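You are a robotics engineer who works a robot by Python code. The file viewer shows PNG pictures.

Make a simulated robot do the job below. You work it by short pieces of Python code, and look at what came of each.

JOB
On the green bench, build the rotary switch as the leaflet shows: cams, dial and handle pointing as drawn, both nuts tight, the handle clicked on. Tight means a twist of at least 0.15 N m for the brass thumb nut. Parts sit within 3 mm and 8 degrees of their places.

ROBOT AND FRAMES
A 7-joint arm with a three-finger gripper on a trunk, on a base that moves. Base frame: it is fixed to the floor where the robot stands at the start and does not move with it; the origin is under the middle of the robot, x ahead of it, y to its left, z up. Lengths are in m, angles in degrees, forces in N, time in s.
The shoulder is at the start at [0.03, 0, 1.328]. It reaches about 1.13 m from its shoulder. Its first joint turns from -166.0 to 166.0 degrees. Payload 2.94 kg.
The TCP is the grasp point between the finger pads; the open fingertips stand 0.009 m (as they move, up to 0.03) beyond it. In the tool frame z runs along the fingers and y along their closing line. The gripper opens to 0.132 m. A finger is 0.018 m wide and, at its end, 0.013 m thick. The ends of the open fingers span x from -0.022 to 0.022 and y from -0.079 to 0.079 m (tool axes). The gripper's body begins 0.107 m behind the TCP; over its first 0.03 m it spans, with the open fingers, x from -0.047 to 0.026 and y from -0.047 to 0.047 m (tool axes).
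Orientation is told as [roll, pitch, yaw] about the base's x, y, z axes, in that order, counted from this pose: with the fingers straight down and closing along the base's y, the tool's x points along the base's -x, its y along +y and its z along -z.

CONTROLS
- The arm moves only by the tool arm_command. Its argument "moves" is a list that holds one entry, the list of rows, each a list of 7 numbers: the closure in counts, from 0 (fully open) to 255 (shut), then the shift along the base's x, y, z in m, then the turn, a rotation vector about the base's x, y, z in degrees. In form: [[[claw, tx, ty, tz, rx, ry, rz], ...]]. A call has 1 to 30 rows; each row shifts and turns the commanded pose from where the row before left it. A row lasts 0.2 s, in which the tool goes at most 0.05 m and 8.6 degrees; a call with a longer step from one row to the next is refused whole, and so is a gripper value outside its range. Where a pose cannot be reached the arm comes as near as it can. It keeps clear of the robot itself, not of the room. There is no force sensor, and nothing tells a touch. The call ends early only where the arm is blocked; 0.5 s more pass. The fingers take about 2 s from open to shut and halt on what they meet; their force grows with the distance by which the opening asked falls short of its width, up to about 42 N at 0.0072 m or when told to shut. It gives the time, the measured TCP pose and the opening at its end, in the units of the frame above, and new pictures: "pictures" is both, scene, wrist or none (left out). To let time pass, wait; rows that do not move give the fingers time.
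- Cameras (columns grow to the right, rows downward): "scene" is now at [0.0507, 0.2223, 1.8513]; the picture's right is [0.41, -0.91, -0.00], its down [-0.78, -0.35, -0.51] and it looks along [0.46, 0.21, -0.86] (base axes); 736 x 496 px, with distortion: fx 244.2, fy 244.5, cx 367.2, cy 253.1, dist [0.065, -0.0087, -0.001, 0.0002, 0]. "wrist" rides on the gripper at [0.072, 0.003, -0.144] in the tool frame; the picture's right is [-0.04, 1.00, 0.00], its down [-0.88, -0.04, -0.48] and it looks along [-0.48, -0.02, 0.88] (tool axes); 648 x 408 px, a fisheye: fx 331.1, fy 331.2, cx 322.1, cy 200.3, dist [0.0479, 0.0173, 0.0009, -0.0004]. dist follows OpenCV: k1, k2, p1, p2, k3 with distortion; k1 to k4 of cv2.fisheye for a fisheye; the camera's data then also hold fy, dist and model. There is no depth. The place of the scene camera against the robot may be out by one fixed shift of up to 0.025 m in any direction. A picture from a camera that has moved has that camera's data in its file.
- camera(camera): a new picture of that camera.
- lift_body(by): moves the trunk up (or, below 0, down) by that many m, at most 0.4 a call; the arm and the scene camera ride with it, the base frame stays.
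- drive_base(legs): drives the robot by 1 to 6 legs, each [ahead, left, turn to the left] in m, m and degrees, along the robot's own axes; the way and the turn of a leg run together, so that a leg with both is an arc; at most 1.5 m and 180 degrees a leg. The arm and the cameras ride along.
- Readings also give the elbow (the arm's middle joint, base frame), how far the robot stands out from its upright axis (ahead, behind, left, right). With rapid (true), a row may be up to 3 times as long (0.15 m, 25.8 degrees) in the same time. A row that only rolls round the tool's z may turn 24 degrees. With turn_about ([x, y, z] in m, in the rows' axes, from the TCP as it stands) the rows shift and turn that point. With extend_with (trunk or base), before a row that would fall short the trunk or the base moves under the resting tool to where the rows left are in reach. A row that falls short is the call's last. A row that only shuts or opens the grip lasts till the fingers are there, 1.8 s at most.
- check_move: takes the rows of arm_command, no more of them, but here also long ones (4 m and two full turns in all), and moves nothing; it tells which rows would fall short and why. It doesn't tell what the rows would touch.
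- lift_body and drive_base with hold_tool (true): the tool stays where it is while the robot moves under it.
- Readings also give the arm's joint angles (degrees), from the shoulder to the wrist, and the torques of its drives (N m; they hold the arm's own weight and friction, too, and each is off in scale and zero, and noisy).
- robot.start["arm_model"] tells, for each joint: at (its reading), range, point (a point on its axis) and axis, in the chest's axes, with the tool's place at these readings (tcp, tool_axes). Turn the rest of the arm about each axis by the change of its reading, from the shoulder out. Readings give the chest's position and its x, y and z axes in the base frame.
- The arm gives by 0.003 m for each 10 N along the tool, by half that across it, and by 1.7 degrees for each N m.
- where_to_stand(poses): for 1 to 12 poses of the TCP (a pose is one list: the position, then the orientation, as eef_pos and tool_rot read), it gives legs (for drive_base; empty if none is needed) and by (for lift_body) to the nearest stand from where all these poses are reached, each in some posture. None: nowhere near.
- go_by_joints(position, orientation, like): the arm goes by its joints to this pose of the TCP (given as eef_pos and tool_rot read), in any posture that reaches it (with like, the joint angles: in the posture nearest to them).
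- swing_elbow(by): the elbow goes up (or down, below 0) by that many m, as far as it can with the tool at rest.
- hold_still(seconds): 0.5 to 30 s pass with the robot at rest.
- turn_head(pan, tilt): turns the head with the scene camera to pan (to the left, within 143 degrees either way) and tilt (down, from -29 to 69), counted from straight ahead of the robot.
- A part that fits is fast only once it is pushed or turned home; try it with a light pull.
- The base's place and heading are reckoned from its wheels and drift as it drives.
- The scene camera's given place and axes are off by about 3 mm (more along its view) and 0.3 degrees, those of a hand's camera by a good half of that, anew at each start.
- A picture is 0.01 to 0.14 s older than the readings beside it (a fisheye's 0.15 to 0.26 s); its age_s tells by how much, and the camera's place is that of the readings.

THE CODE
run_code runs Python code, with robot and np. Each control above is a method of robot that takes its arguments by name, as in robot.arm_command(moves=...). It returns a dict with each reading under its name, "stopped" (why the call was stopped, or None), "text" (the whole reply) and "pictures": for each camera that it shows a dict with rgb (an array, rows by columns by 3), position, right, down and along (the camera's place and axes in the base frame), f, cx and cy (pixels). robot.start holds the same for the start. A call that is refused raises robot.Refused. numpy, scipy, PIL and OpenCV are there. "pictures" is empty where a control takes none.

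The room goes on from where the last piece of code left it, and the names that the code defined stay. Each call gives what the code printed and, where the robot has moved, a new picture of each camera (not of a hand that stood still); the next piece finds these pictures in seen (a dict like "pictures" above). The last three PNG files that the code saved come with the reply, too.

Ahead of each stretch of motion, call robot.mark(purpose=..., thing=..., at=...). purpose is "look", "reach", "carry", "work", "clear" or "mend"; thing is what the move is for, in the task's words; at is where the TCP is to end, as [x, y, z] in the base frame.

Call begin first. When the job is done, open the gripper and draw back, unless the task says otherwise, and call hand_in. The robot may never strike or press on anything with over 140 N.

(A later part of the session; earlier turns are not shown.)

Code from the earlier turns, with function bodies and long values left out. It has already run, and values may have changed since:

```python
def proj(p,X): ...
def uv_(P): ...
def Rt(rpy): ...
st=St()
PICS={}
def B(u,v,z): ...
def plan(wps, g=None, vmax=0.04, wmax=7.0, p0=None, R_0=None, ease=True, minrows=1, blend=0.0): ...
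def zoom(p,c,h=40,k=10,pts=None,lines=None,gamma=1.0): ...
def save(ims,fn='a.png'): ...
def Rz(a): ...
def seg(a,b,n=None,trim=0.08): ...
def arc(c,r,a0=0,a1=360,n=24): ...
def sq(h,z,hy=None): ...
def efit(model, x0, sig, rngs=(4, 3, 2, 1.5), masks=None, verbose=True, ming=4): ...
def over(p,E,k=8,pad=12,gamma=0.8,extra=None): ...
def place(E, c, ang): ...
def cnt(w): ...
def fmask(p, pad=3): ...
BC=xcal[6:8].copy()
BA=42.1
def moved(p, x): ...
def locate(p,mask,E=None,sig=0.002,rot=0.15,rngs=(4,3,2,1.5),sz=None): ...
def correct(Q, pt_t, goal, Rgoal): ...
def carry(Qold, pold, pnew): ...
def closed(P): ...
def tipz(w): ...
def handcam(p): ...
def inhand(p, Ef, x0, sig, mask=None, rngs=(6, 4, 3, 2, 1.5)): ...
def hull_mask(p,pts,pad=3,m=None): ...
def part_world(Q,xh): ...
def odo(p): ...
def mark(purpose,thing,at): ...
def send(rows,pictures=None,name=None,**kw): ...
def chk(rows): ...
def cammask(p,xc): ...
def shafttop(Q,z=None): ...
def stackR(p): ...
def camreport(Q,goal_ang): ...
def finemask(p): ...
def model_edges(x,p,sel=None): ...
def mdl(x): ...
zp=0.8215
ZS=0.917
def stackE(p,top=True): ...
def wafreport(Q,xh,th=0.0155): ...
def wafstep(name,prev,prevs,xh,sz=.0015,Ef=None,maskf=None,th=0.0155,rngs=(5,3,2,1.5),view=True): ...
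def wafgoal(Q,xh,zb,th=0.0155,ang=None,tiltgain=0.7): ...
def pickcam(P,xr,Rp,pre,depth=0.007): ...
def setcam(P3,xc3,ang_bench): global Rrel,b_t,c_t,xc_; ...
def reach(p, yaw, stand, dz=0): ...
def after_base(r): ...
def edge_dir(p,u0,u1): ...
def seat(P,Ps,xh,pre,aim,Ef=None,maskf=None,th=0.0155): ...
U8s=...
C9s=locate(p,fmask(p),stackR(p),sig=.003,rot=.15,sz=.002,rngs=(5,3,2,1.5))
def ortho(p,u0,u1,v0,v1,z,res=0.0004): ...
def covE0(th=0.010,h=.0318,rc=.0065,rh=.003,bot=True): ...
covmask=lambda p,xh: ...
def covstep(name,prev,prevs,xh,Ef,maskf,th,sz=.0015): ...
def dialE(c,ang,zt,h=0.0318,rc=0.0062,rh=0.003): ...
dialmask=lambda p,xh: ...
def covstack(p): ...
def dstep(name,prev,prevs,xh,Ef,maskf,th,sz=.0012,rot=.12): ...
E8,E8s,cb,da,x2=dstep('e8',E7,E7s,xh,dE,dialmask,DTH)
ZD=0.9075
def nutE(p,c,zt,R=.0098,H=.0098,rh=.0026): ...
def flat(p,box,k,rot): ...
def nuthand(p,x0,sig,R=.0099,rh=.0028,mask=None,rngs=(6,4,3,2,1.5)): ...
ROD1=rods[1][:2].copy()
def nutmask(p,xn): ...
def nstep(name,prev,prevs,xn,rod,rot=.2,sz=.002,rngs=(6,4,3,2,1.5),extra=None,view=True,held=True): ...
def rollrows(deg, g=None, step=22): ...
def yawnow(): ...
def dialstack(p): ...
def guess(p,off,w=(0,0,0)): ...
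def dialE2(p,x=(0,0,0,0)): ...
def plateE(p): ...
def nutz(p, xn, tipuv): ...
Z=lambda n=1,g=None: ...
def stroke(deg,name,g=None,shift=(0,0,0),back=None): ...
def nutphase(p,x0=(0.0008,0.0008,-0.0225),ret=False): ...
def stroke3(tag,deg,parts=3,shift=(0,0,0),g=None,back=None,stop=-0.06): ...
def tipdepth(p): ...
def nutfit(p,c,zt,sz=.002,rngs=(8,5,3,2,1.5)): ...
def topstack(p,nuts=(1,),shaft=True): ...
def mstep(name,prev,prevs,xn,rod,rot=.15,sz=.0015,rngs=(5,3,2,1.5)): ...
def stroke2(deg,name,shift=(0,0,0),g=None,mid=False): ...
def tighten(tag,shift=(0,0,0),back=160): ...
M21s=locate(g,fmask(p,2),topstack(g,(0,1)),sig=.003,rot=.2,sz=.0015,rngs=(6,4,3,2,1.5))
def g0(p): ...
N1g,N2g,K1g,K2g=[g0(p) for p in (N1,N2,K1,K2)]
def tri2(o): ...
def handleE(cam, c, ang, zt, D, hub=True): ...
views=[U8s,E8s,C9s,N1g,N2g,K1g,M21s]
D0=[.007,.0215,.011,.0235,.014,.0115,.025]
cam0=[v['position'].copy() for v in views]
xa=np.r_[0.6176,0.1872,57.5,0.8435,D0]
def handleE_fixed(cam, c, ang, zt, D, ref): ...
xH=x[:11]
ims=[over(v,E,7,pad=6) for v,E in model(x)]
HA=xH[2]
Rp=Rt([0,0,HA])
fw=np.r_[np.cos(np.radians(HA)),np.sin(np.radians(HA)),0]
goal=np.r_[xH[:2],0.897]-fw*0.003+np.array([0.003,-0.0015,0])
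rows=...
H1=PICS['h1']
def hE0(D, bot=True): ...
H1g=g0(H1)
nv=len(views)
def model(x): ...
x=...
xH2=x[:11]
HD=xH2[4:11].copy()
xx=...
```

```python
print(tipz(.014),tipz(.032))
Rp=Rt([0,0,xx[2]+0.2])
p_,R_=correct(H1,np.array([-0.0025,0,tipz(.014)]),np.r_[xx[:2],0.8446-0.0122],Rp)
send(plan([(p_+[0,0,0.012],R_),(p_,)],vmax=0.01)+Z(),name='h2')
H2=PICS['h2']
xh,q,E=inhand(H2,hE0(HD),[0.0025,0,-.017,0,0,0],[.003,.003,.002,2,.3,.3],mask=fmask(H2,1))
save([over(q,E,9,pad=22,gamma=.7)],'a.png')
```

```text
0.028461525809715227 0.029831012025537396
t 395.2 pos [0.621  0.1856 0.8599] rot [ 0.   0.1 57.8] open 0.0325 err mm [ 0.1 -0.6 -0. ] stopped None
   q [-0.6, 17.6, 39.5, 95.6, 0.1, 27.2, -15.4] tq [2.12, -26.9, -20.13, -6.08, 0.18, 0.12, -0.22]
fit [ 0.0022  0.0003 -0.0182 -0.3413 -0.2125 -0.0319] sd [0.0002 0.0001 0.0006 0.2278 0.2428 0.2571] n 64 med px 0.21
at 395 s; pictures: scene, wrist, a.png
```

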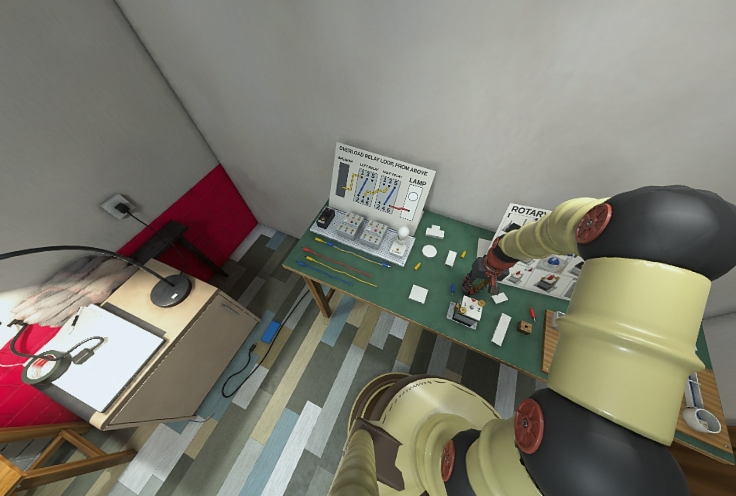

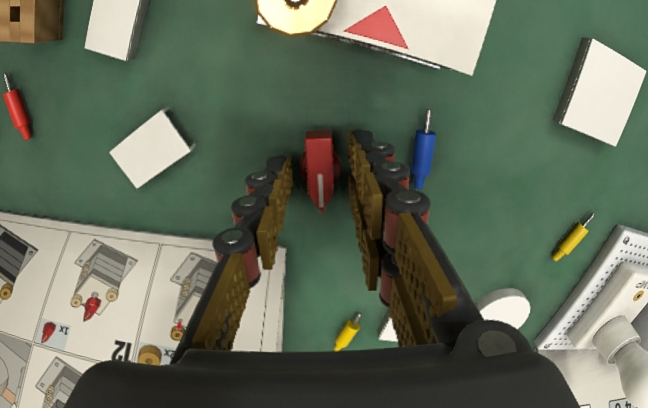

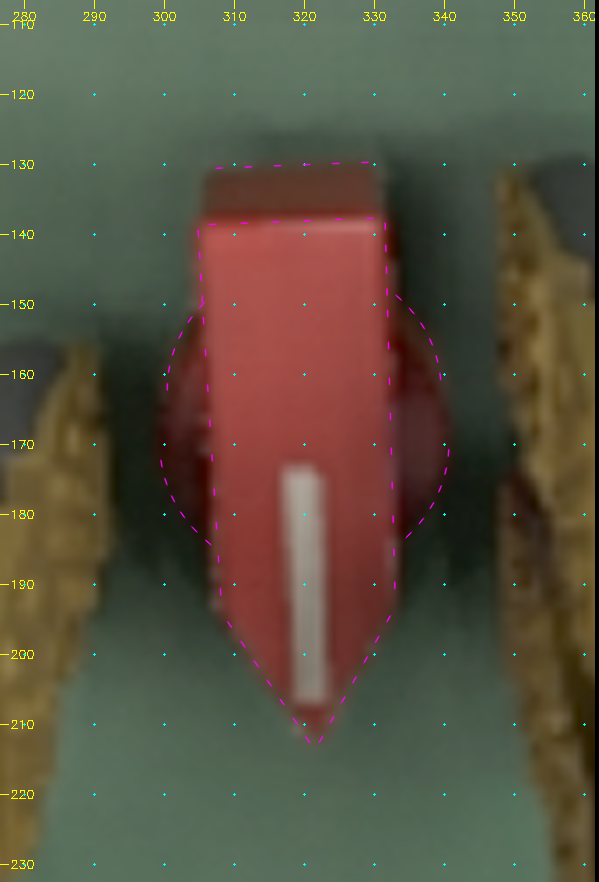

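```python
send([[255,0,0,0,0,0,0],[255,0,0,0,0,0,0]],name='h3')
H3=PICS['h3']
def hE1(D):
    w,Lb,Ls,Lt,hb,Rh,H=D
    return np.concatenate([seg([-w,-Lb,0],[w,-Lb,0],8),seg([-w,-Lb,-hb],[w,-Lb,-hb],8),seg([w,Ls,0],[0,Lt,0],8),seg([0,Lt,0],[-w,Ls,0],8),seg([-w,-Lb,0],[-w,Ls,0],12),seg([w,-Lb,0],[w,Ls,0],12)])
x3,q,E=inhand(H3,hE1(HD),xh,[.002,.002,.001,2,1,1],mask=None,rngs=(3,2,1.5))
save([over(q,E,9,pad=22,gamma=.7)],'a.png')
```

```text
t 396.6 pos [0.6208 0.1859 0.8594] rot [ 0.   0.2 57.8] open 0.0218 err mm [-0.1 -0.3 -0.5] stopped None
   q [-0.7, 17.7, 39.5, 95.5, -0.1, 27.2, -15.2] tq [1.88, -26.27, -20.32, -6.24, 0.12, 0.19, -0.19]
fit [ 0.0031 -0.0004 -0.0178 -0.604  -0.4164 -0.5426] sd [0.0002 0.0001 0.0006 0.2413 0.9661 0.4949] n 55 med px 0.25
at 397 s; pictures: scene, wrist, a.png
```

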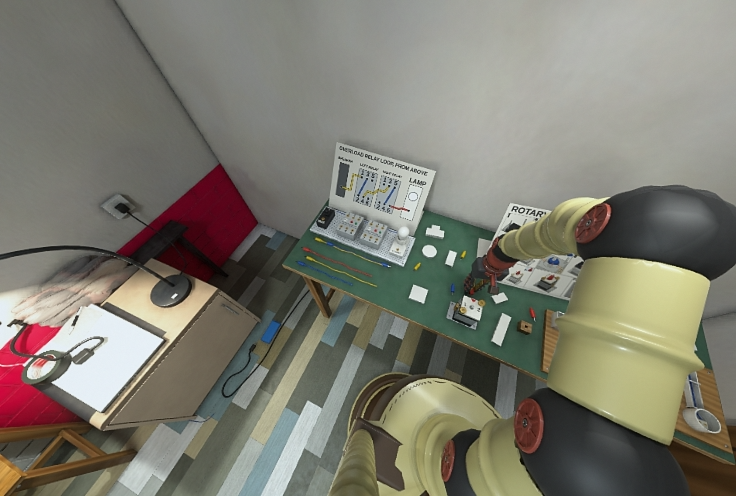

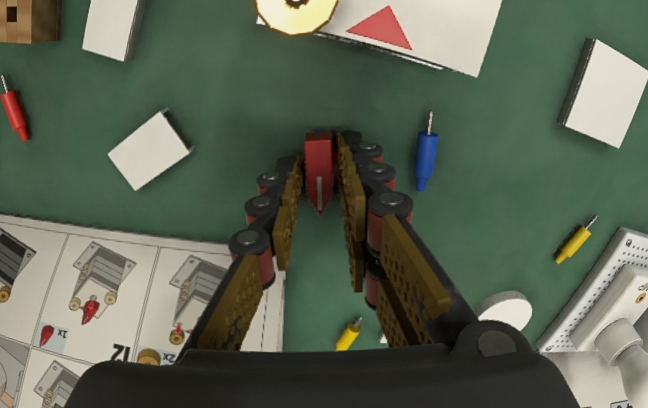

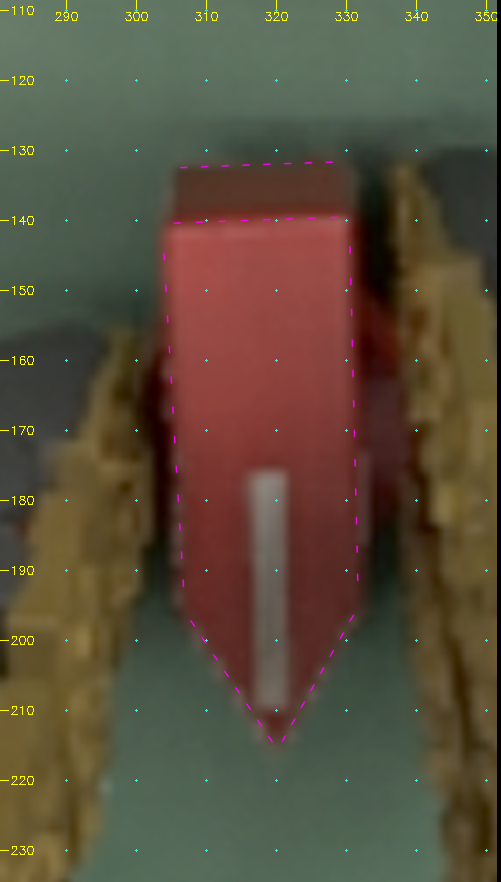

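```python
mark('mend','handle',st.p+[0,0,0.0035])
G=cnt(0.029)
send([[G,0,0,0,0,0,0],[G,0,0,0.0035,0,0,0],[G,0,0,0,0,0,0],[255,0,0,0,0,0,0],[255,0,0,0,0,0,0]],name='h4')
H4=PICS['h4']
x4,q,E=inhand(H4,hE1(HD),x3+[0,0,-.002,0,0,0],[.002,.002,.002,2,1,1],mask=None,rngs=(5,3,2,1.5))
save([over(q,E,9,pad=22,gamma=.7)],'a.png')
```

```text
t 399.3 pos [0.6193 0.1867 0.8641] rot [-0.1  0.3 57.9] open 0.0138 err mm [-1.6  0.5  0.7] stopped None
   q [-0.7, 17.3, 39.3, 95.7, -0.3, 27.7, -14.9] tq [1.95, -26.15, -20.11, -6.35, 0.1, 0.13, -0.16]
fit [ 0.0038 -0.0002 -0.0221  0.3423 -0.3199  0.2909] sd [0.0002 0.0001 0.0006 0.258  0.9556 0.4818] n 52 med px 0.18
at 399 s; pictures: scene, wrist, a.png
```

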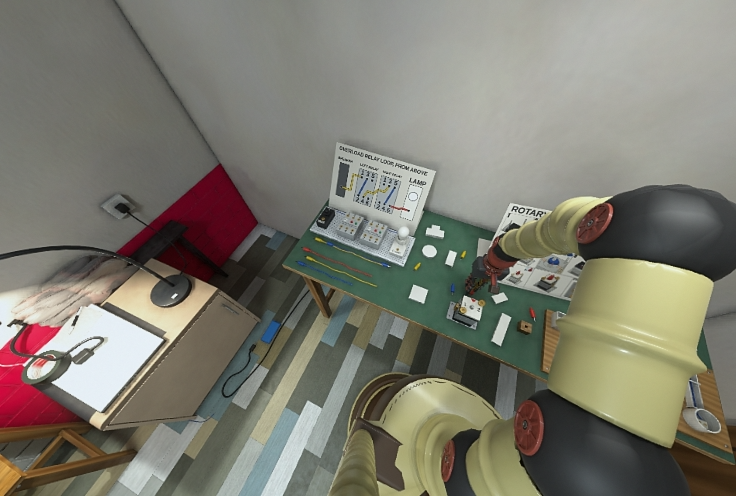

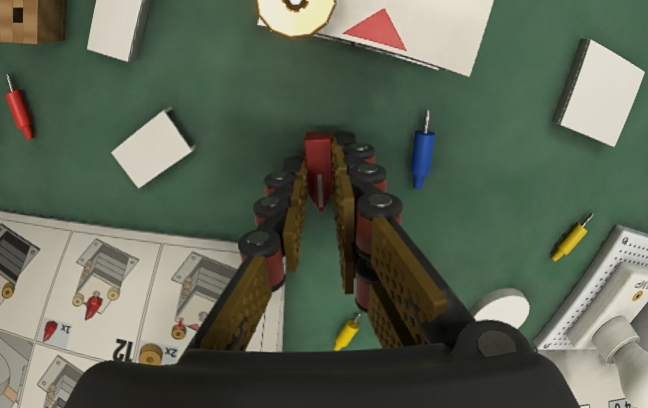

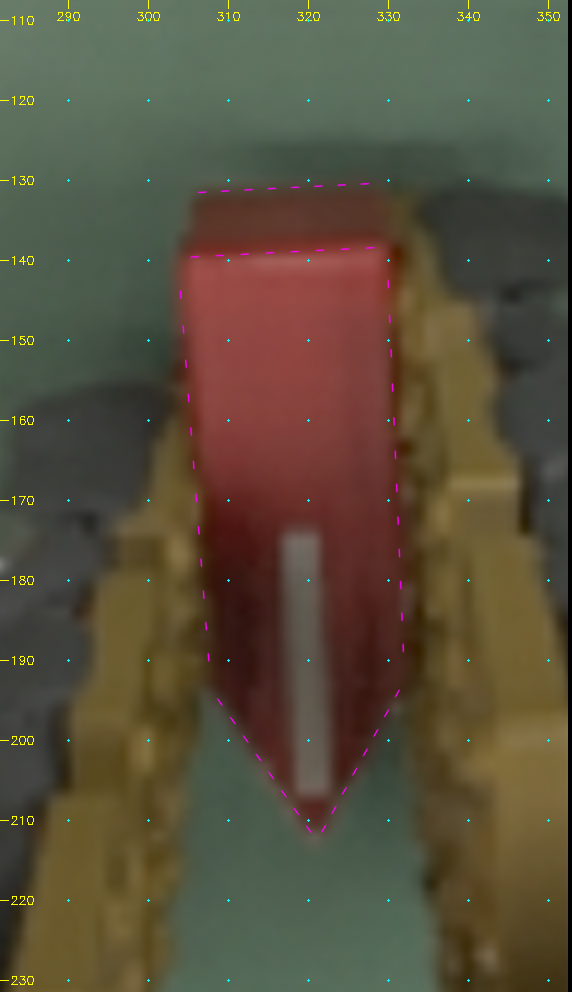

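```python
S_=0.984; HDs=HD*S_
xh,q,E=inhand(H4,hE1(HDs),[0.0026,-0.0002,-0.0195,0.2,0,0],[.002,.002,.0003,2,.2,.2],mask=None,rngs=(3,2,1.5)); xh=np.array(xh); HH=0.026
yaw=BA-xh[3]; Rg=Rt([0,-0.1,yaw])
pg=np.r_[BC,ZS+0.006+HH-xh[2]]-Rz(yaw)@np.r_[xh[:2],0]+np.array([0.0038,-0.0018,-0.0005])
wps=[(st.p+[0,0,0.05],),(np.r_[st.p[:2]*0.9+pg[:2]*0.1,0.982],Rt([0,0,52])),(np.r_[st.p[:2]*0.15+pg[:2]*0.85,0.986],Rg),(pg+[0,0,0.008],),(pg,)]
rows=plan(wps,vmax=0.028,blend=0.6)
print(len(rows)); assert chk(rows)
def hmask(p,xh):
    q=handcam(p); R=Rz(xh[3]-90); w,Lb,Ls,Lt,hb,Rh,H=HDs
    V=np.array([[a,b,z] for a,b in [[-w,-Lb],[w,-Lb],[w,Ls],[0,Lt],[-w,Ls]] for z in (0,-hb)]); m=hull_mask(q,V@R.T+xh[:3],2,fmask(p,2))
    C=arc([0,0,-hb],Rh,n=16)[:,0]; return hull_mask(q,np.r_[C,C-[0,0,H-hb]]+xh[:3],2,m)
def hstep(name,prev,prevs,rot=.15,sz=.0015,rngs=(5,3,2,1.5)):
    p=PICS[name]; g=guess(p,(-.003,.001,0),(0,0.1,0)) if prev is None else carry(prevs,prev,p)
    Q=locate(g,hmask(p,xh),topstack(g,(0,1),False),sig=.003,rot=rot,sz=sz,rngs=rngs)
    x2,q,E=inhand(p,hE1(HDs),xh,[.002,.002,.002,2,.3,1],mask=None,rngs=(3,2,1.5))
    c,Rp_=part_world(Q,xh); b=c-Rp_[:,2]*HH
    print('hub bottom z %.4f (%.1f mm above tip)'%(b[2],(b[2]-ZS)*1000),'offset uv mm',((uv_(b)-uv_(BC))*1000).round(2),'angle',round(np.degrees(np.arctan2(Rp_[1,1],Rp_[0,1]))-BA,2),'tilt',np.degrees(Rp_[:2,2]).round(2))
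    tk=lambda P,EE:[proj(P,np.array([e[0],e[0]+(e[1]-e[0])/np.linalg.norm(e[1]-e[0])*0.001])) for e in EE]
    save([zoom(Q,(320,150),(75,80),7,gamma=.8,lines=tk(Q,topstack(Q,(0,1),False))+tk(q,E)+[proj(Q,place(closed(sq(.0024,ZS)),[*BC,0],BA))])],'a.png')
    return p,Q,b
mark('carry','handle',np.r_[pg[:2],0.954])
send(rows+Z(),name='h5')
H5,H5s,b=hstep('h5',None,None,rngs=(8,5,3,2,1.5))
```

```text
fit [ 0.0026 -0.0002 -0.0196  0.3728  0.0027  0.0572] sd [0.0001 0.0001 0.0003 0.2544 0.1996 0.1876] n 52 med px 0.18
10
every row is in reach
t 402.1 pos [0.5407 0.1156 0.9708] rot [-0.2  0.2 41.7] open 0.0138 err mm [-0.8  0.9  2.7] stopped None
   q [-0.7, -4.1, 37.7, 113.9, 0.0, 32.5, 1.0] tq [2.16, -17.09, -18.18, -7.71, 0.14, 0.27, -0.18]
fit [ 0.0011  0.0016 -0.0007 -0.0518 -0.0621  0.0078] sd [0.0002 0.0002 0.0005 0.1231 0.1287 0.1309] n 50 med px 0.27
tcp [0.5392 0.1177 0.9693] cmd [0.5415 0.1147 0.9681] true-cmd mm [-2.3  2.9  1.2] rpy [-0.19  0.26 41.72]
fit [ 0.0026 -0.0003 -0.019   0.8432  0.0216  0.5063] sd [0.0002 0.0001 0.0006 0.2685 0.2989 0.5374] n 52 med px 0.25
hub bottom z 0.9237 (6.7 mm above tip) offset uv mm [0.29 1.62] angle -0.01 tilt [0.11 0.35]
at 402 s; pictures: scene, wrist, a.png
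```

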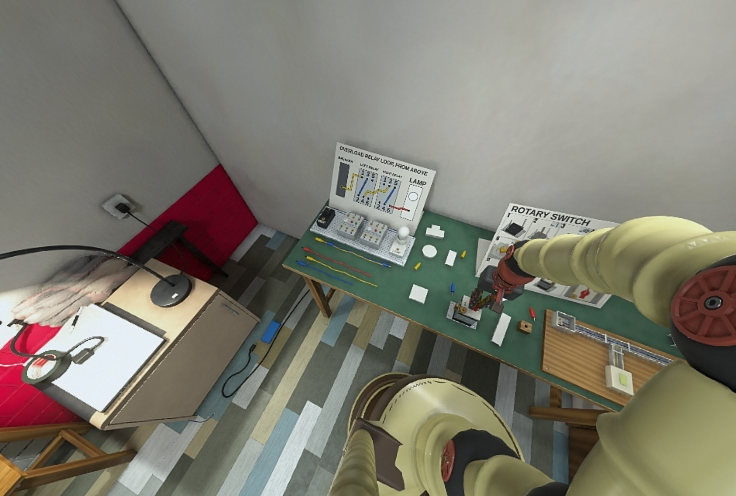

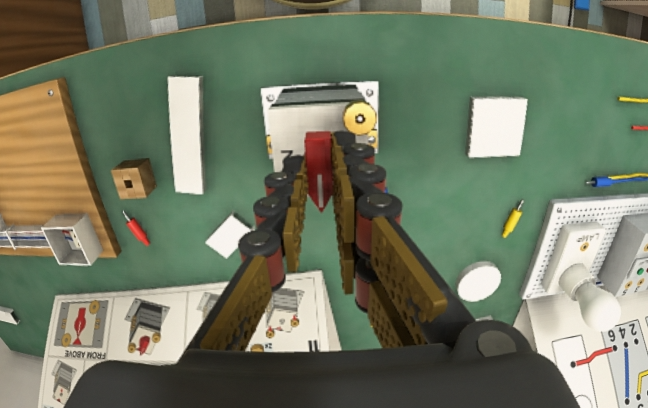

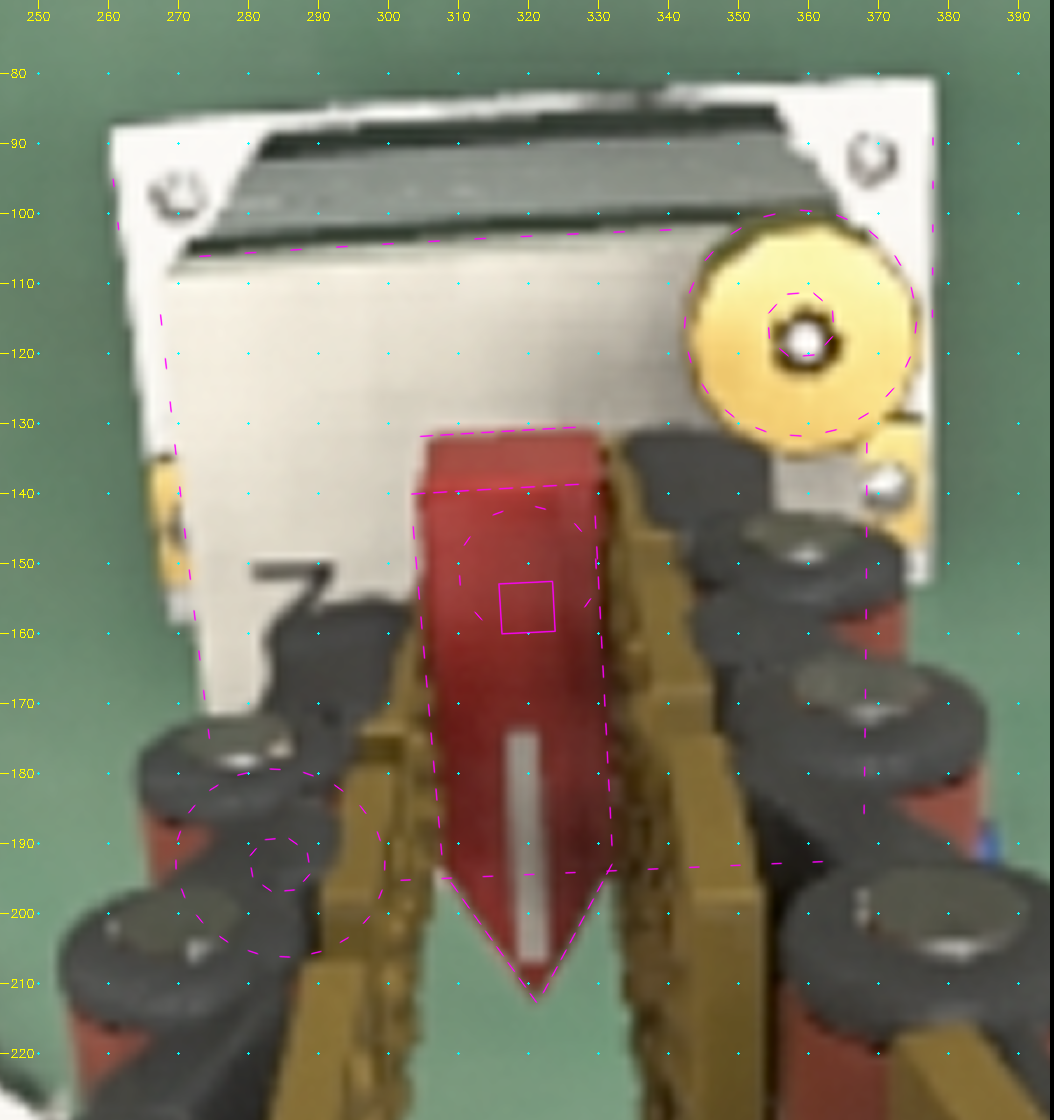

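```python
def hstack(p):
    h=.0318; zb=ZD-0.0077
    E=[place(np.concatenate([seg([-.016,-h,zb],[h,-h,zb],12),seg([h,-h,ZD],[h,h,ZD],20),seg([-h,-.012,ZD],[-h,h,ZD],12),seg([-h,-h,.8885],[h,-h,.8885],14)[3:],
        seg([.0515,-.032,zp],[.0515,.0,zp],8),seg([-.0515,-.032,zp],[-.0515,.0,zp],8),seg([.034,-.0337,zp-.003],[.051,-.0337,zp-.003],5),seg([-.051,-.0337,zp-.003],[-.034,-.0337,zp-.003],5)]),[*BC,0],BA)]
    az=BA
    E+=[arc([*ROD1,0.9166],.0100,az-100,az+100,14),arc([*ROD1,0.9166],.0028,n=12)]
    return np.concatenate(E)
def hstep(name,prev,prevs,rot=.15,sz=.0015,rngs=(5,3,2,1.5),g=None):
    p=PICS[name]
    if g is None: g=carry(prevs,prev,p)
    Q=locate(g,hmask(p,xh),hstack(g),sig=.003,rot=rot,sz=sz,rngs=rngs)
    x2,q,E=inhand(p,hE1(HDs),xh,[.002,.002,.002,2,.3,1],mask=None,rngs=(3,2,1.5))
    c,Rp_=part_world(Q,xh); b=c-Rp_[:,2]*HH
    print('hub bottom z %.4f (%.1f mm above tip)'%(b[2],(b[2]-ZS)*1000),'offset uv mm',((uv_(b)-uv_(BC))*1000).round(2),'angle',round(np.degrees(np.arctan2(Rp_[1,1],Rp_[0,1]))-BA,2),'tilt',np.degrees(Rp_[:2,2]).round(2))
    tk=lambda P,EE:[proj(P,np.array([e[0],e[0]+(e[1]-e[0])/np.linalg.norm(e[1]-e[0])*0.001])) for e in EE]
    save([zoom(Q,(320,150),(75,80),7,gamma=.8,lines=tk(Q,hstack(Q))+tk(q,E)+[proj(Q,place(closed(sq(.0024,ZS)),[*BC,0],BA))])],'a.png')
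    return p,Q,b
H5,H5s,b=hstep('h5',None,None,g=moved(H5s,np.r_[B(0.0003,-0.0014,0),0,0,0]),rngs=(3,2,1.5,1.5))
```

```text
fit [-0.0001  0.0001 -0.0005 -0.0743  0.0708 -0.1051] sd [0.0002 0.0002 0.0005 0.0913 0.0941 0.1117] n 83 med px 0.26
tcp [0.5383 0.1166 0.9687] cmd [0.5415 0.1147 0.9681] true-cmd mm [-3.3  1.9  0.7] rpy [-0.2   0.36 41.61]
fit [ 0.0026 -0.0003 -0.019   0.8432  0.0216  0.5063] sd [0.0002 0.0001 0.0006 0.2685 0.2989 0.5374] n 52 med px 0.25
hub bottom z 0.9231 (6.1 mm above tip) offset uv mm [0.46 0.15] angle -0.12 tilt [0.18 0.42]
at 402 s; pictures: a.png
```

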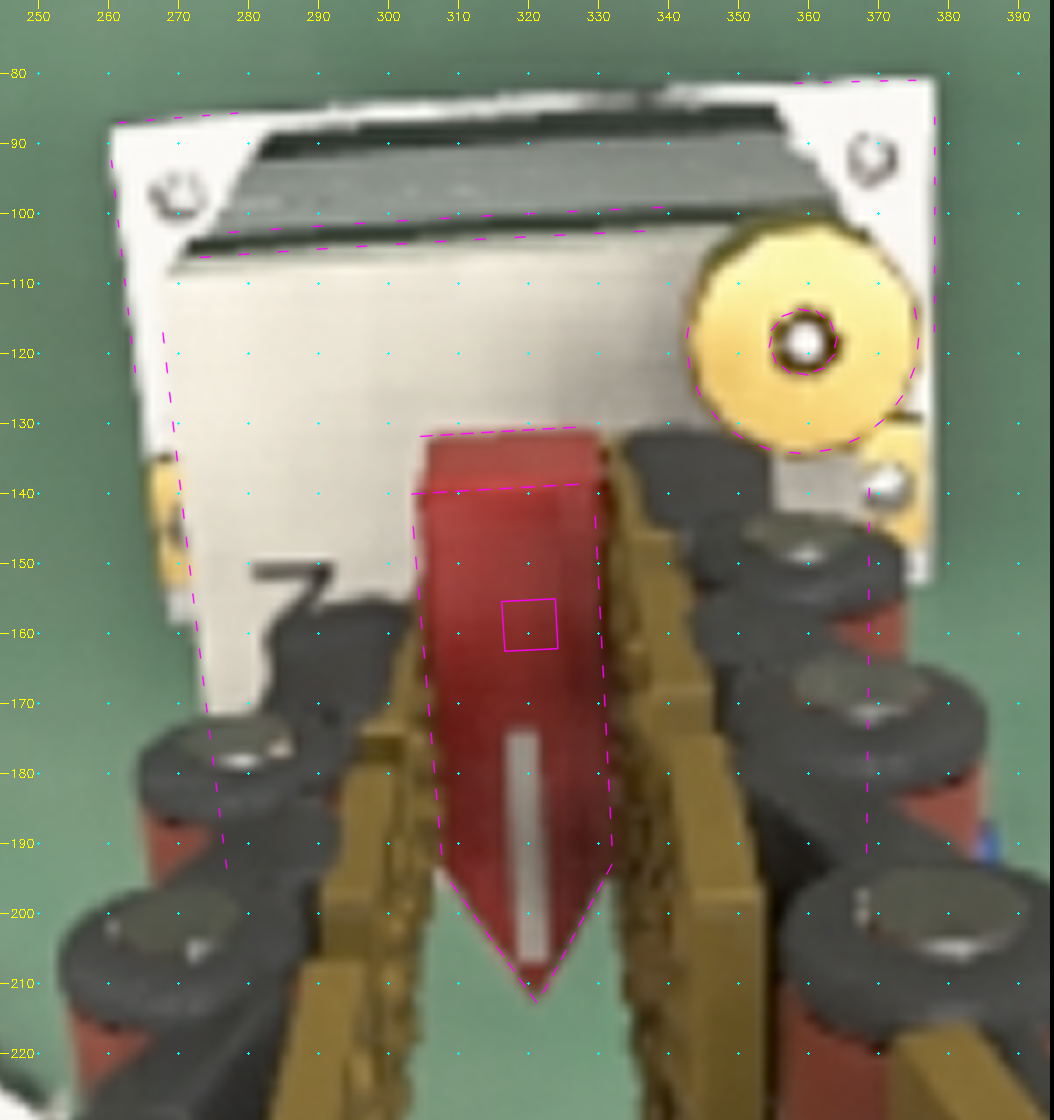

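```python
send(plan([(st.p+B(-0.0003,-0.0001,-0.005),),(st.p+B(-0.0003,-0.0001,-0.0098),)],vmax=0.0025)+Z(),name='h6')
H6,H6s,b=hstep('h6',H5,H5s,rngs=(4,3,2,1.5))
```

```text
t 403.6 pos [0.54   0.1162 0.9602] rot [-0.2  0.1 41.7] open 0.0138 err mm [-1.2  1.3  1.9] stopped None
   q [-0.9, -3.3, 38.5, 113.7, -0.1, 31.1, 1.3] tq [1.64, -18.05, -18.17, -6.92, 0.1, 0.1, -0.17]
fit [ 0.0011 -0.0003 -0.0002 -0.0996  0.113  -0.0327] sd [0.0002 0.0001 0.0004 0.0882 0.0903 0.109 ] n 76 med px 0.23
tcp [0.5385 0.1168 0.9582] cmd [0.5412 0.1149 0.9583] true-cmd mm [-2.7  1.9 -0. ] rpy [-0.25  0.46 41.53]
fit [ 0.0025 -0.0002 -0.0188  0.887   0.0276  0.5063] sd [0.0002 0.0001 0.0006 0.259  0.2989 0.5328] n 53 med px 0.24
hub bottom z 0.9127 (-4.3 mm above tip) offset uv mm [0.52 0.39] angle -0.2 tilt [0.23 0.53]
at 404 s; pictures: scene, wrist, a.png
```

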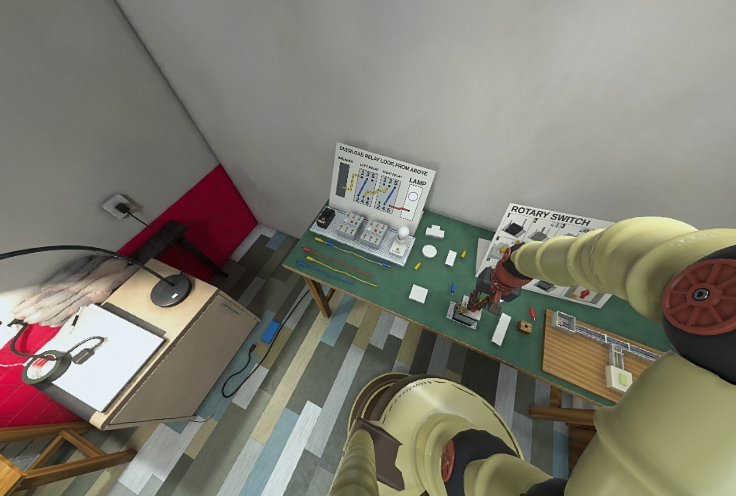

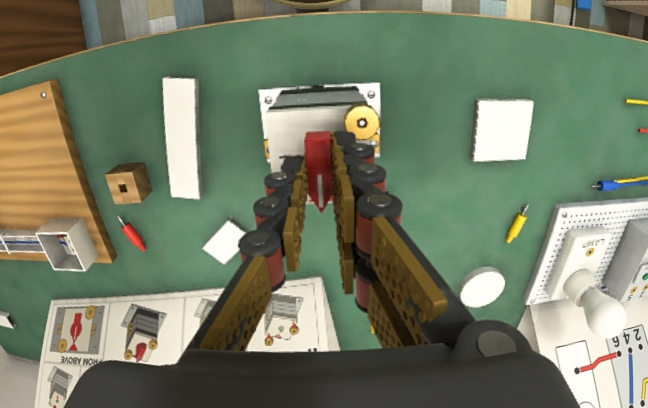

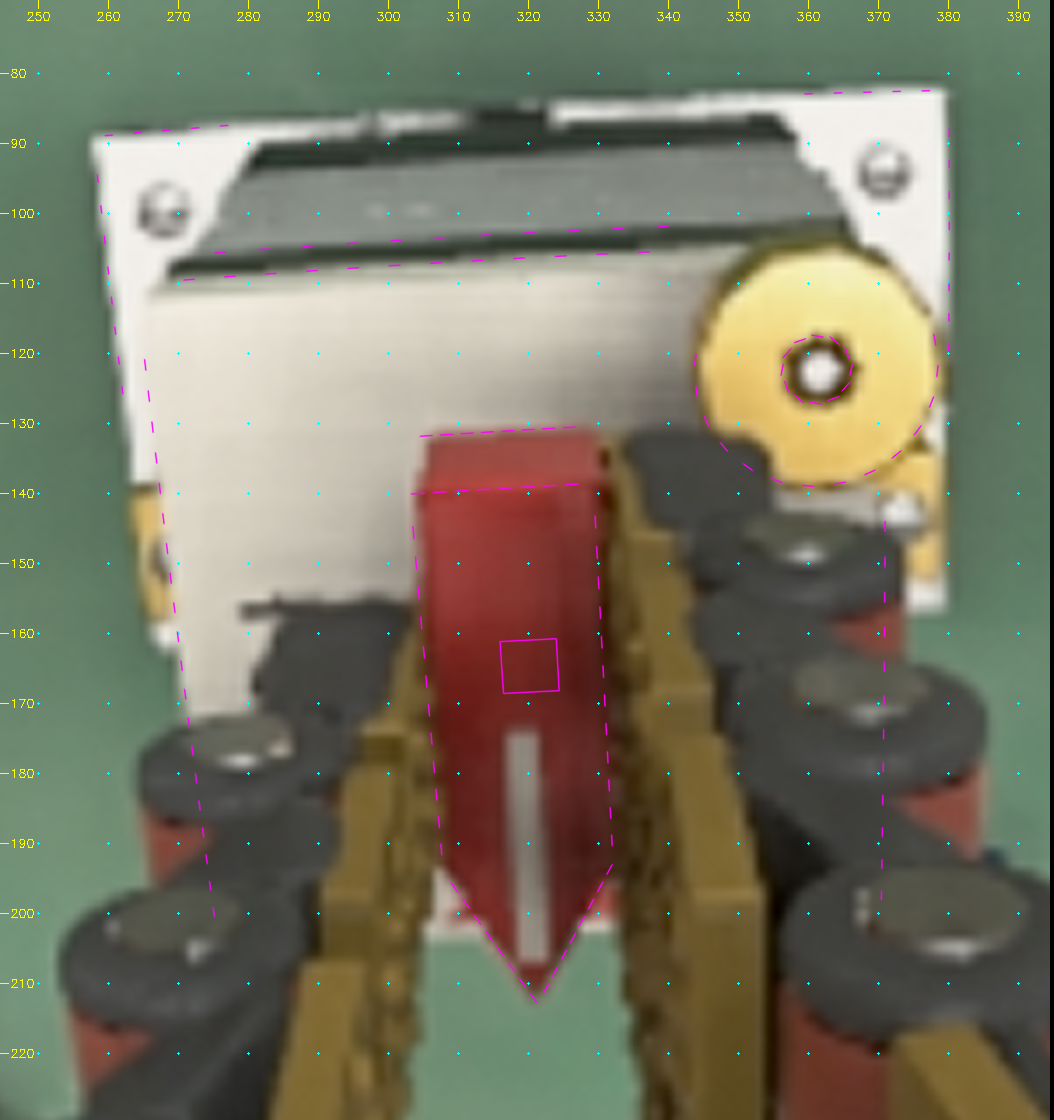

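```python
mark('work','handle',st.p+[0,0,-0.005])
send(plan([(st.p+[0,0,-0.005],)],vmax=0.0018)+Z(),name='h7')
H7,H7s,b=hstep('h7',H6,H6s,rngs=(4,3,2,1.5))
```

```text
t 404.9 pos [0.5415 0.1162 0.9543] rot [-0.2  0.1 41.7] open 0.0138 err mm [0.3 1.3 1. ] stopped None
   q [-0.9, -2.8, 38.9, 113.6, -0.1, 30.4, 1.3] tq [1.81, -18.11, -18.51, -6.95, 0.26, 0.12, -0.21]
fit [-0.0007  0.0003  0.0005 -0.0129  0.0188 -0.0274] sd [0.0002 0.0002 0.0005 0.0902 0.0908 0.1067] n 69 med px 0.27
tcp [0.5383 0.117  0.9532] cmd [0.5412 0.1149 0.9533] true-cmd mm [-2.9  2.1 -0.1] rpy [-0.17  0.48 41.56]
fit [ 0.0024 -0.0002 -0.0185  0.8092  0.0252  0.4212] sd [0.0002 0.0001 0.0006 0.2612 0.2989 0.533 ] n 52 med px 0.25
hub bottom z 0.9076 (-9.4 mm above tip) offset uv mm [0.22 0.34] angle -0.17 tilt [0.29 0.48]
at 405 s; pictures: scene, wrist, a.png
```

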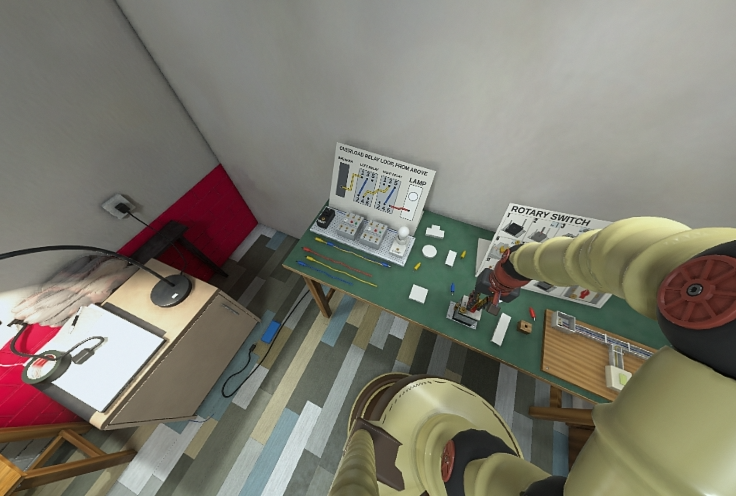

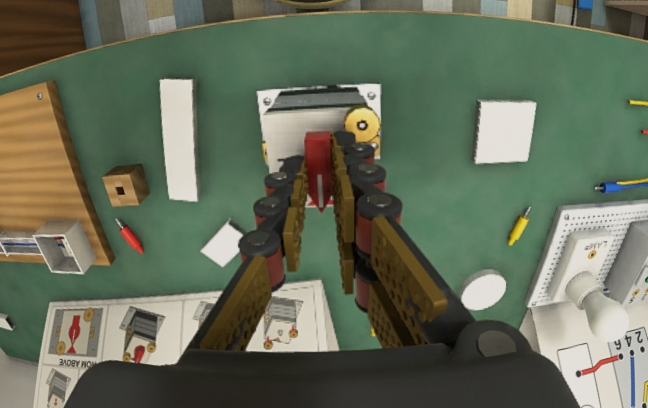

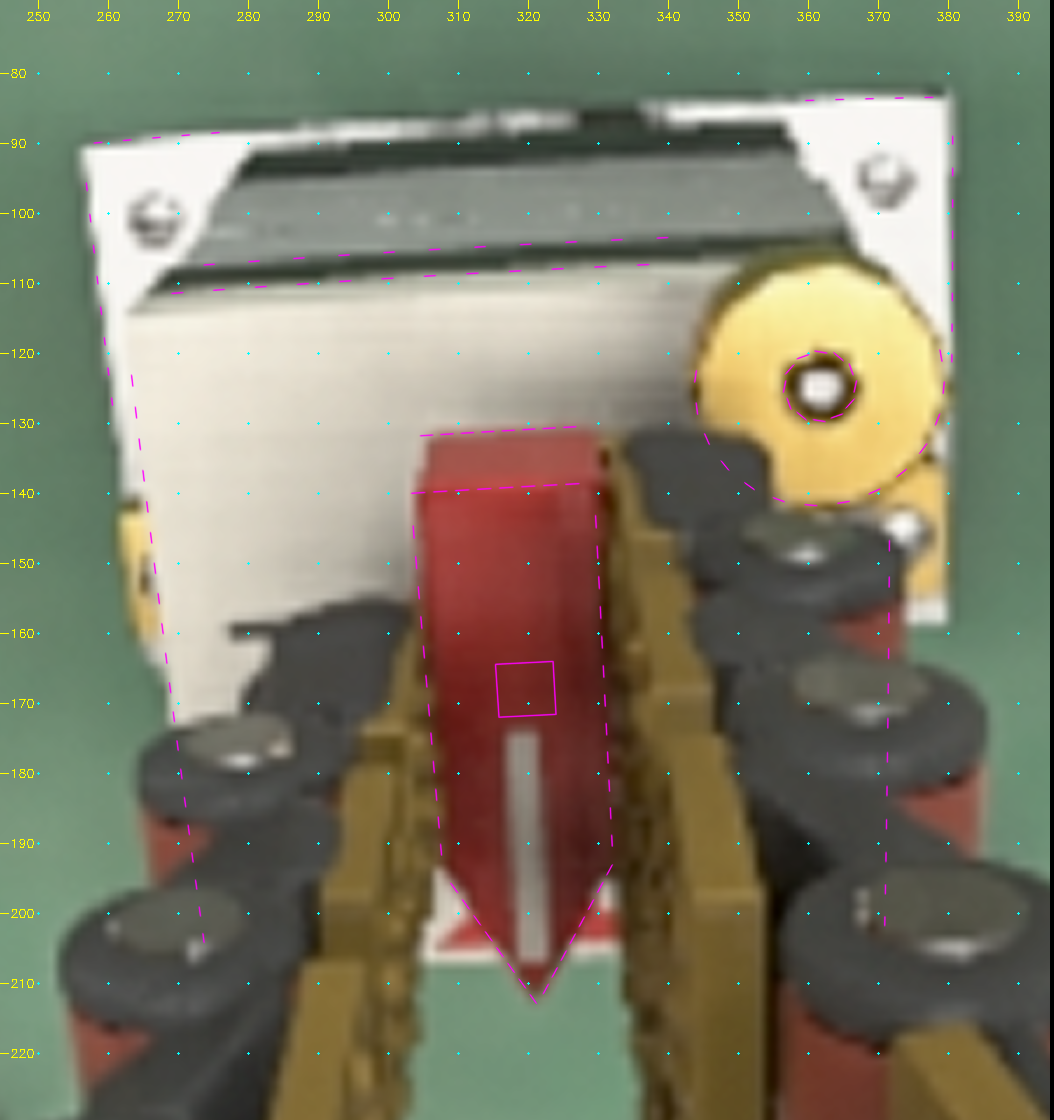

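```python
send(plan([(st.p+[0,0,-0.004],)],vmax=0.0016)+Z(),name='h8')
H8,H8s,b=hstep('h8',H7,H7s,rngs=(4,3,2,1.5))
```

```text
t 406.2 pos [0.5412 0.1159 0.9528] rot [-0.5  0.1 41.7] open 0.0138 err mm [0.  1.  3.5] stopped None
   q [-1.0, -2.6, 38.9, 113.3, -0.6, 30.3, 1.9] tq [1.42, -14.95, -16.66, -6.44, 0.47, -0.28, -0.2]
fit [-0.0003 -0.001  -0.0002  0.0802  0.0604  0.004 ] sd [0.0002 0.0002 0.0005 0.0899 0.0933 0.1092] n 69 med px 0.27
tcp [0.5385 0.1167 0.9519] cmd [0.5412 0.1149 0.9493] true-cmd mm [-2.7  1.8  2.6] rpy [-0.43  0.52 41.49]
fit [ 0.0024 -0.0002 -0.0186  0.7919  0.0245  0.4013] sd [0.0002 0.0001 0.0006 0.2576 0.299  0.5339] n 53 med px 0.28
hub bottom z 0.9063 (-10.7 mm above tip) offset uv mm [0.75 0.31] angle -0.23 tilt [0.15 0.7 ]
at 406 s; pictures: scene, wrist, a.png
```

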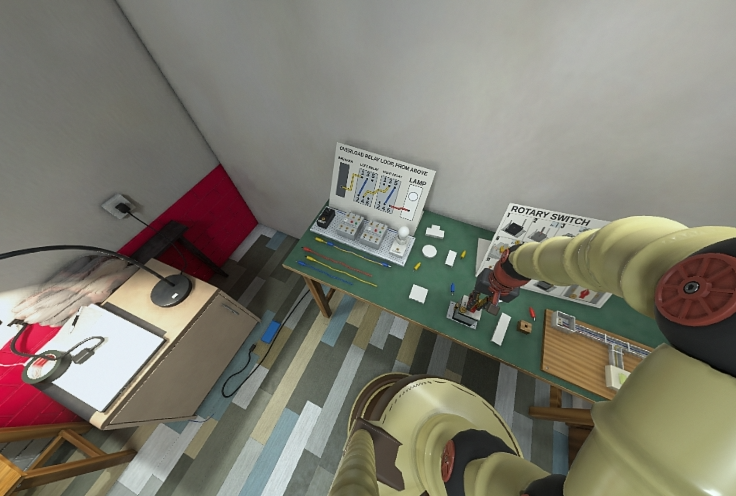

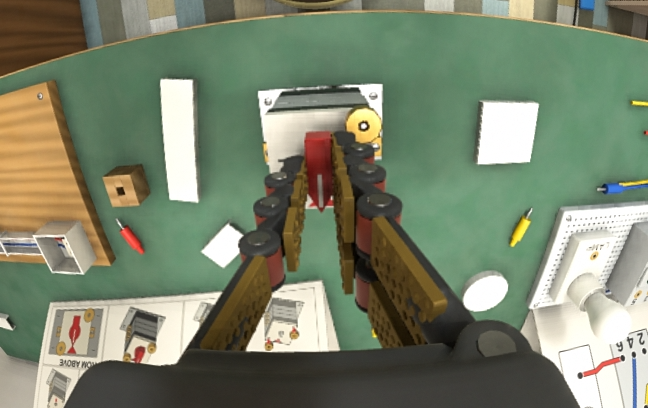

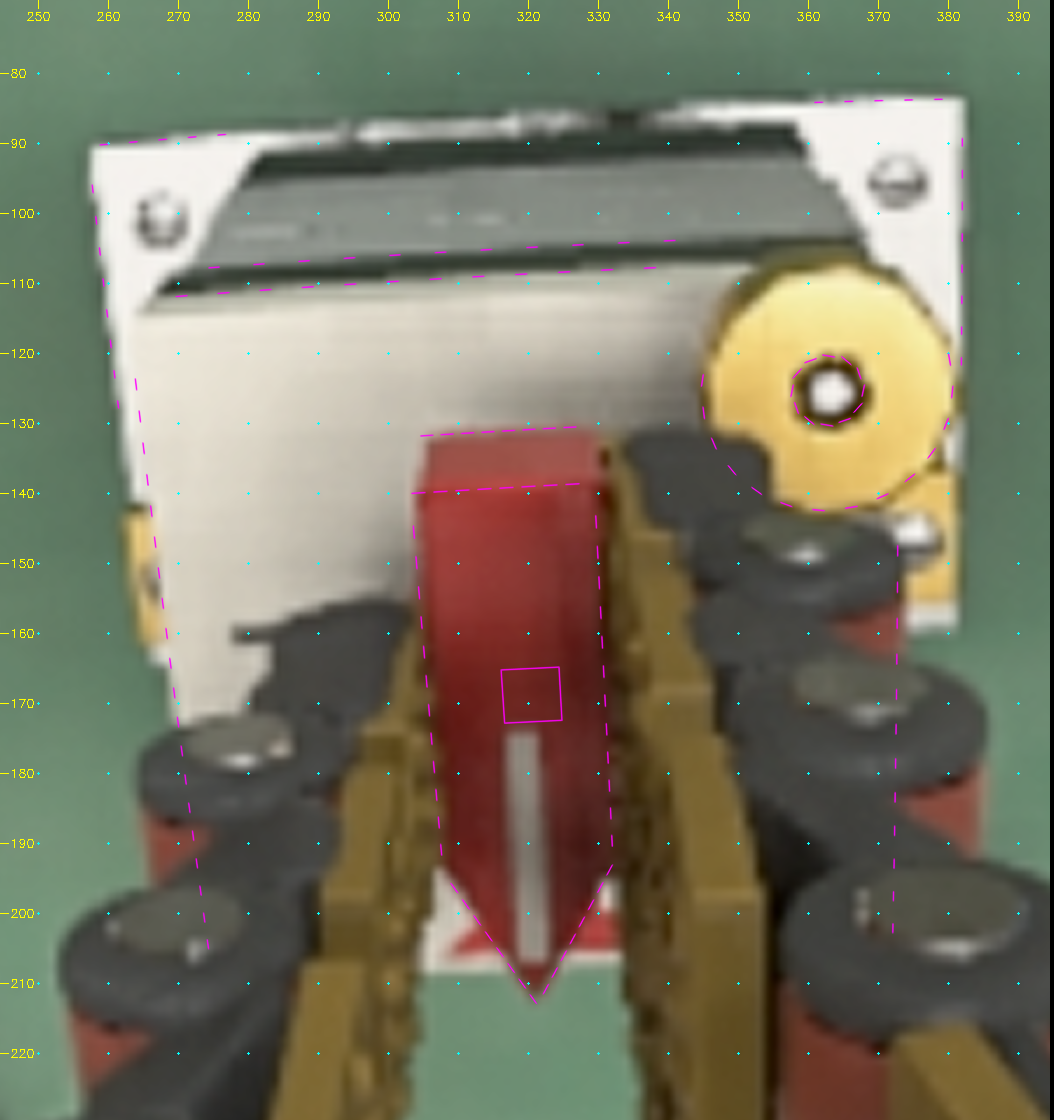

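```python
P,Ps=H8,H8s
for nm in ('h9','h10'):
    send(plan([(st.p+B(0.0001,-0.0001,-0.003),)],vmax=0.0016)+Z(2),name=nm)
    P,Ps,b=hstep(nm,P,Ps,rngs=(4,3,2,1.5)); print('   load N ~',round((P['tq'][1]+18.3)/0.44,1))
H10,H10s=P,Ps
```

```text
t 407.5 pos [0.5412 0.1159 0.9528] rot [-0.3  0.2 41.8] open 0.0138 err mm [0.  1.2 6.5] stopped None
   q [-1.0, -2.3, 38.9, 113.1, -0.6, 30.4, 1.8] tq [1.4, -11.34, -13.6, -5.31, 0.38, -0.97, -0.16]
fit [ 0.0002 -0.0001  0.      0.0095 -0.0304 -0.0227] sd [0.0002 0.0002 0.0005 0.0883 0.0928 0.109 ] n 69 med px 0.22
tcp [0.5386 0.1167 0.9519] cmd [0.5412 0.1148 0.9463] true-cmd mm [-2.6  1.9  5.6] rpy [-0.33  0.55 41.52]
fit [ 0.0024 -0.0002 -0.0186  0.9118  0.0203  0.339 ] sd [0.0002 0.0001 0.0006 0.2569 0.299  0.5315] n 52 med px 0.27
hub bottom z 0.9063 (-10.7 mm above tip) offset uv mm [0.78 0.31] angle -0.21 tilt [0.23 0.65]
   load N ~ 15.8
t 408.8 pos [0.5412 0.1159 0.9528] rot [-0.3  0.2 41.8] open 0.0138 err mm [0.  1.3 9.5] stopped None
   q [-1.0, -2.1, 38.9, 113.0, -0.5, 30.5, 1.8] tq [0.99, -9.22, -11.14, -4.09, 0.32, -1.53, -0.13]
fit [-0.     -0.0001  0.      0.0203 -0.0012 -0.0143] sd [0.0002 0.0002 0.0004 0.0882 0.092  0.1086] n 70 med px 0.25
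tcp [0.5387 0.1166 0.9519] cmd [0.5412 0.1146 0.9433] true-cmd mm [-2.6  2.   8.6] rpy [-0.31  0.54 41.5 ]
fit [ 0.0024 -0.0002 -0.0185  0.9872  0.0188  0.4302] sd [0.0002 0.0001 0.0006 0.2482 0.2991 0.5801] n 51 med px 0.26
hub bottom z 0.9063 (-10.7 mm above tip) offset uv mm [0.82 0.31] angle -0.23 tilt [0.24 0.62]
   load N ~ 20.6
at 409 s; pictures: scene, wrist, a.png
```

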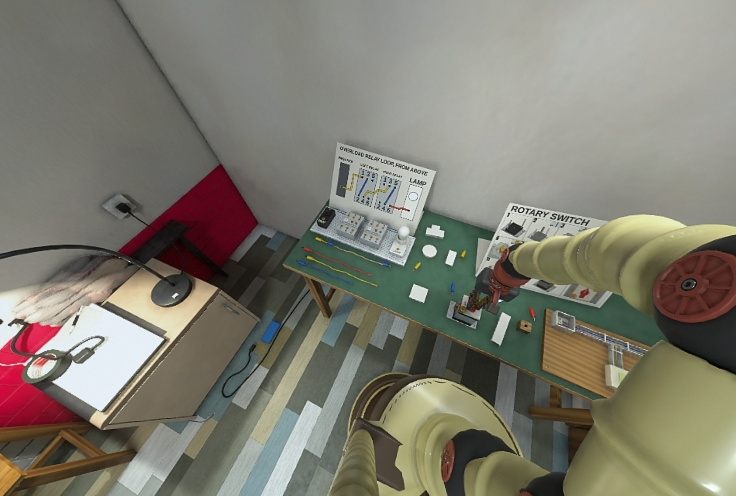

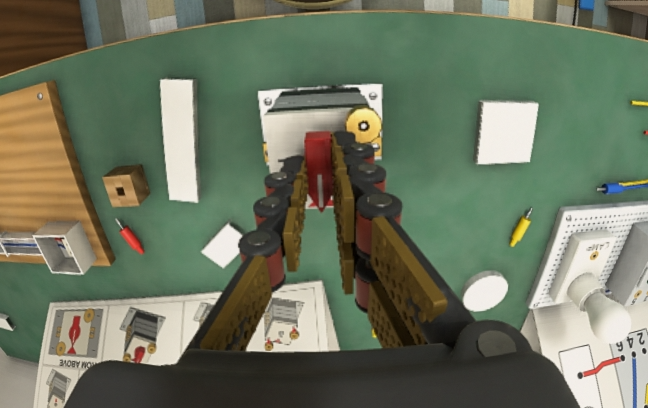

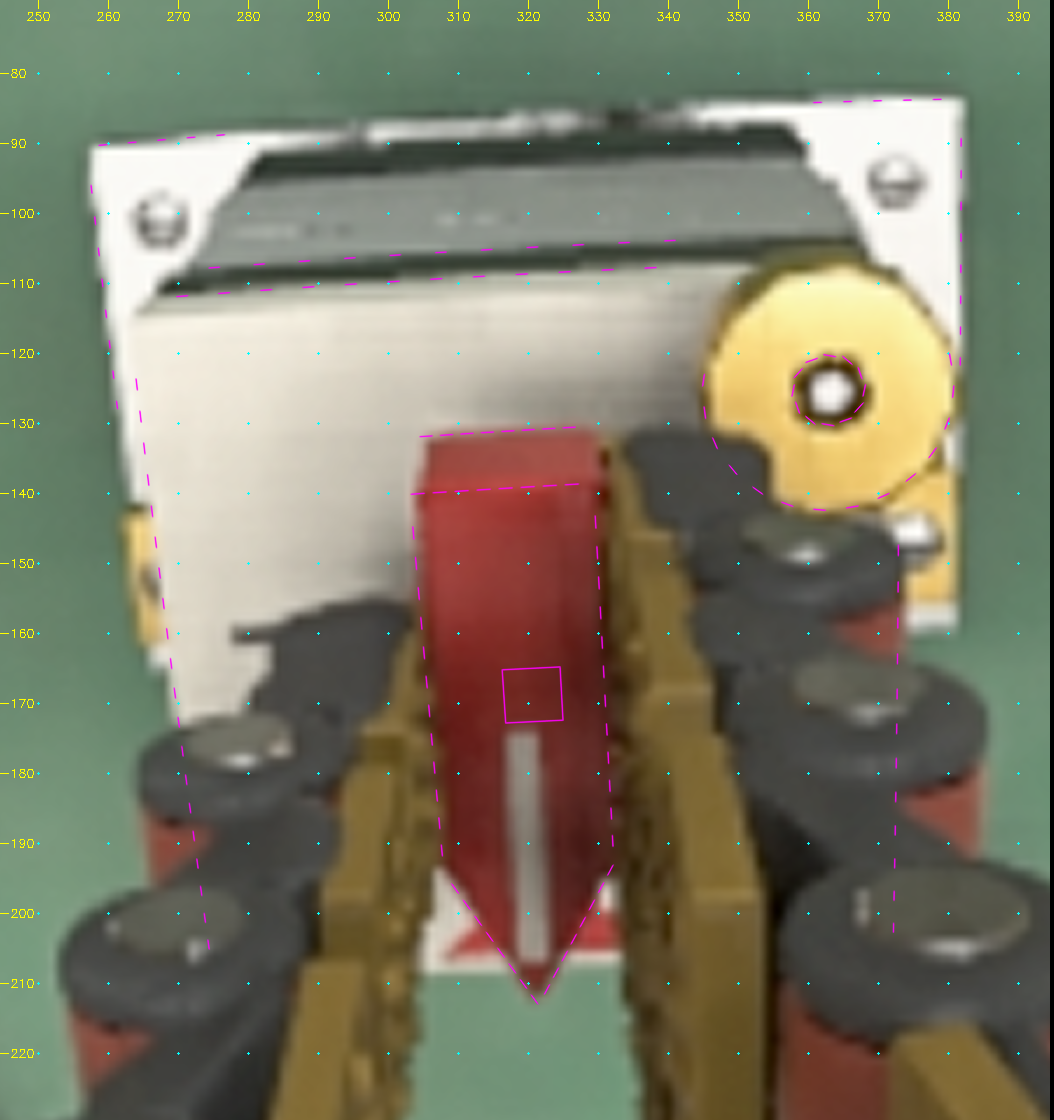

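```python
send(plan([(np.r_[st.p[:2],0.9515],)],vmax=0.003)+[[255,0,0,0.0017,0,0,0],[255,0,0,0.0016,0,0,0]]+Z(2),name='h11')
H11,H11s,b=hstep('h11',H10,H10s,rngs=(4,3,2,1.5)); print('   load N ~',round((H11['tq'][1]+18.3)/0.44,1))
```

```text
t 410.7 pos [0.5411 0.1158 0.9528] rot [-0.3  0.1 41.8] open 0.0138 err mm [-0.1  1.2 -2. ] stopped None
   q [-1.0, -3.0, 39.0, 113.8, -0.6, 30.1, 1.9] tq [1.13, -19.6, -19.04, -5.53, 0.6, 1.56, -0.23]
fit [ 0.      0.      0.0001 -0.0022  0.0235  0.0019] sd [0.0002 0.0001 0.0004 0.0858 0.0891 0.1076] n 71 med px 0.23
tcp [0.5386 0.1165 0.9521] cmd [0.5412 0.1146 0.9548] true-cmd mm [-2.6  1.9 -2.7] rpy [-0.3   0.44 41.5 ]
fit [ 0.0025 -0.0001 -0.0188  0.9493  0.0207  0.3319] sd [0.0002 0.0001 0.0006 0.264  0.299  0.5429] n 52 med px 0.3
hub bottom z 0.9065 (-10.5 mm above tip) offset uv mm [0.82 0.27] angle -0.23 tilt [0.17 0.55]
   load N ~ -3.0
at 411 s; pictures: scene, wrist, a.png
```

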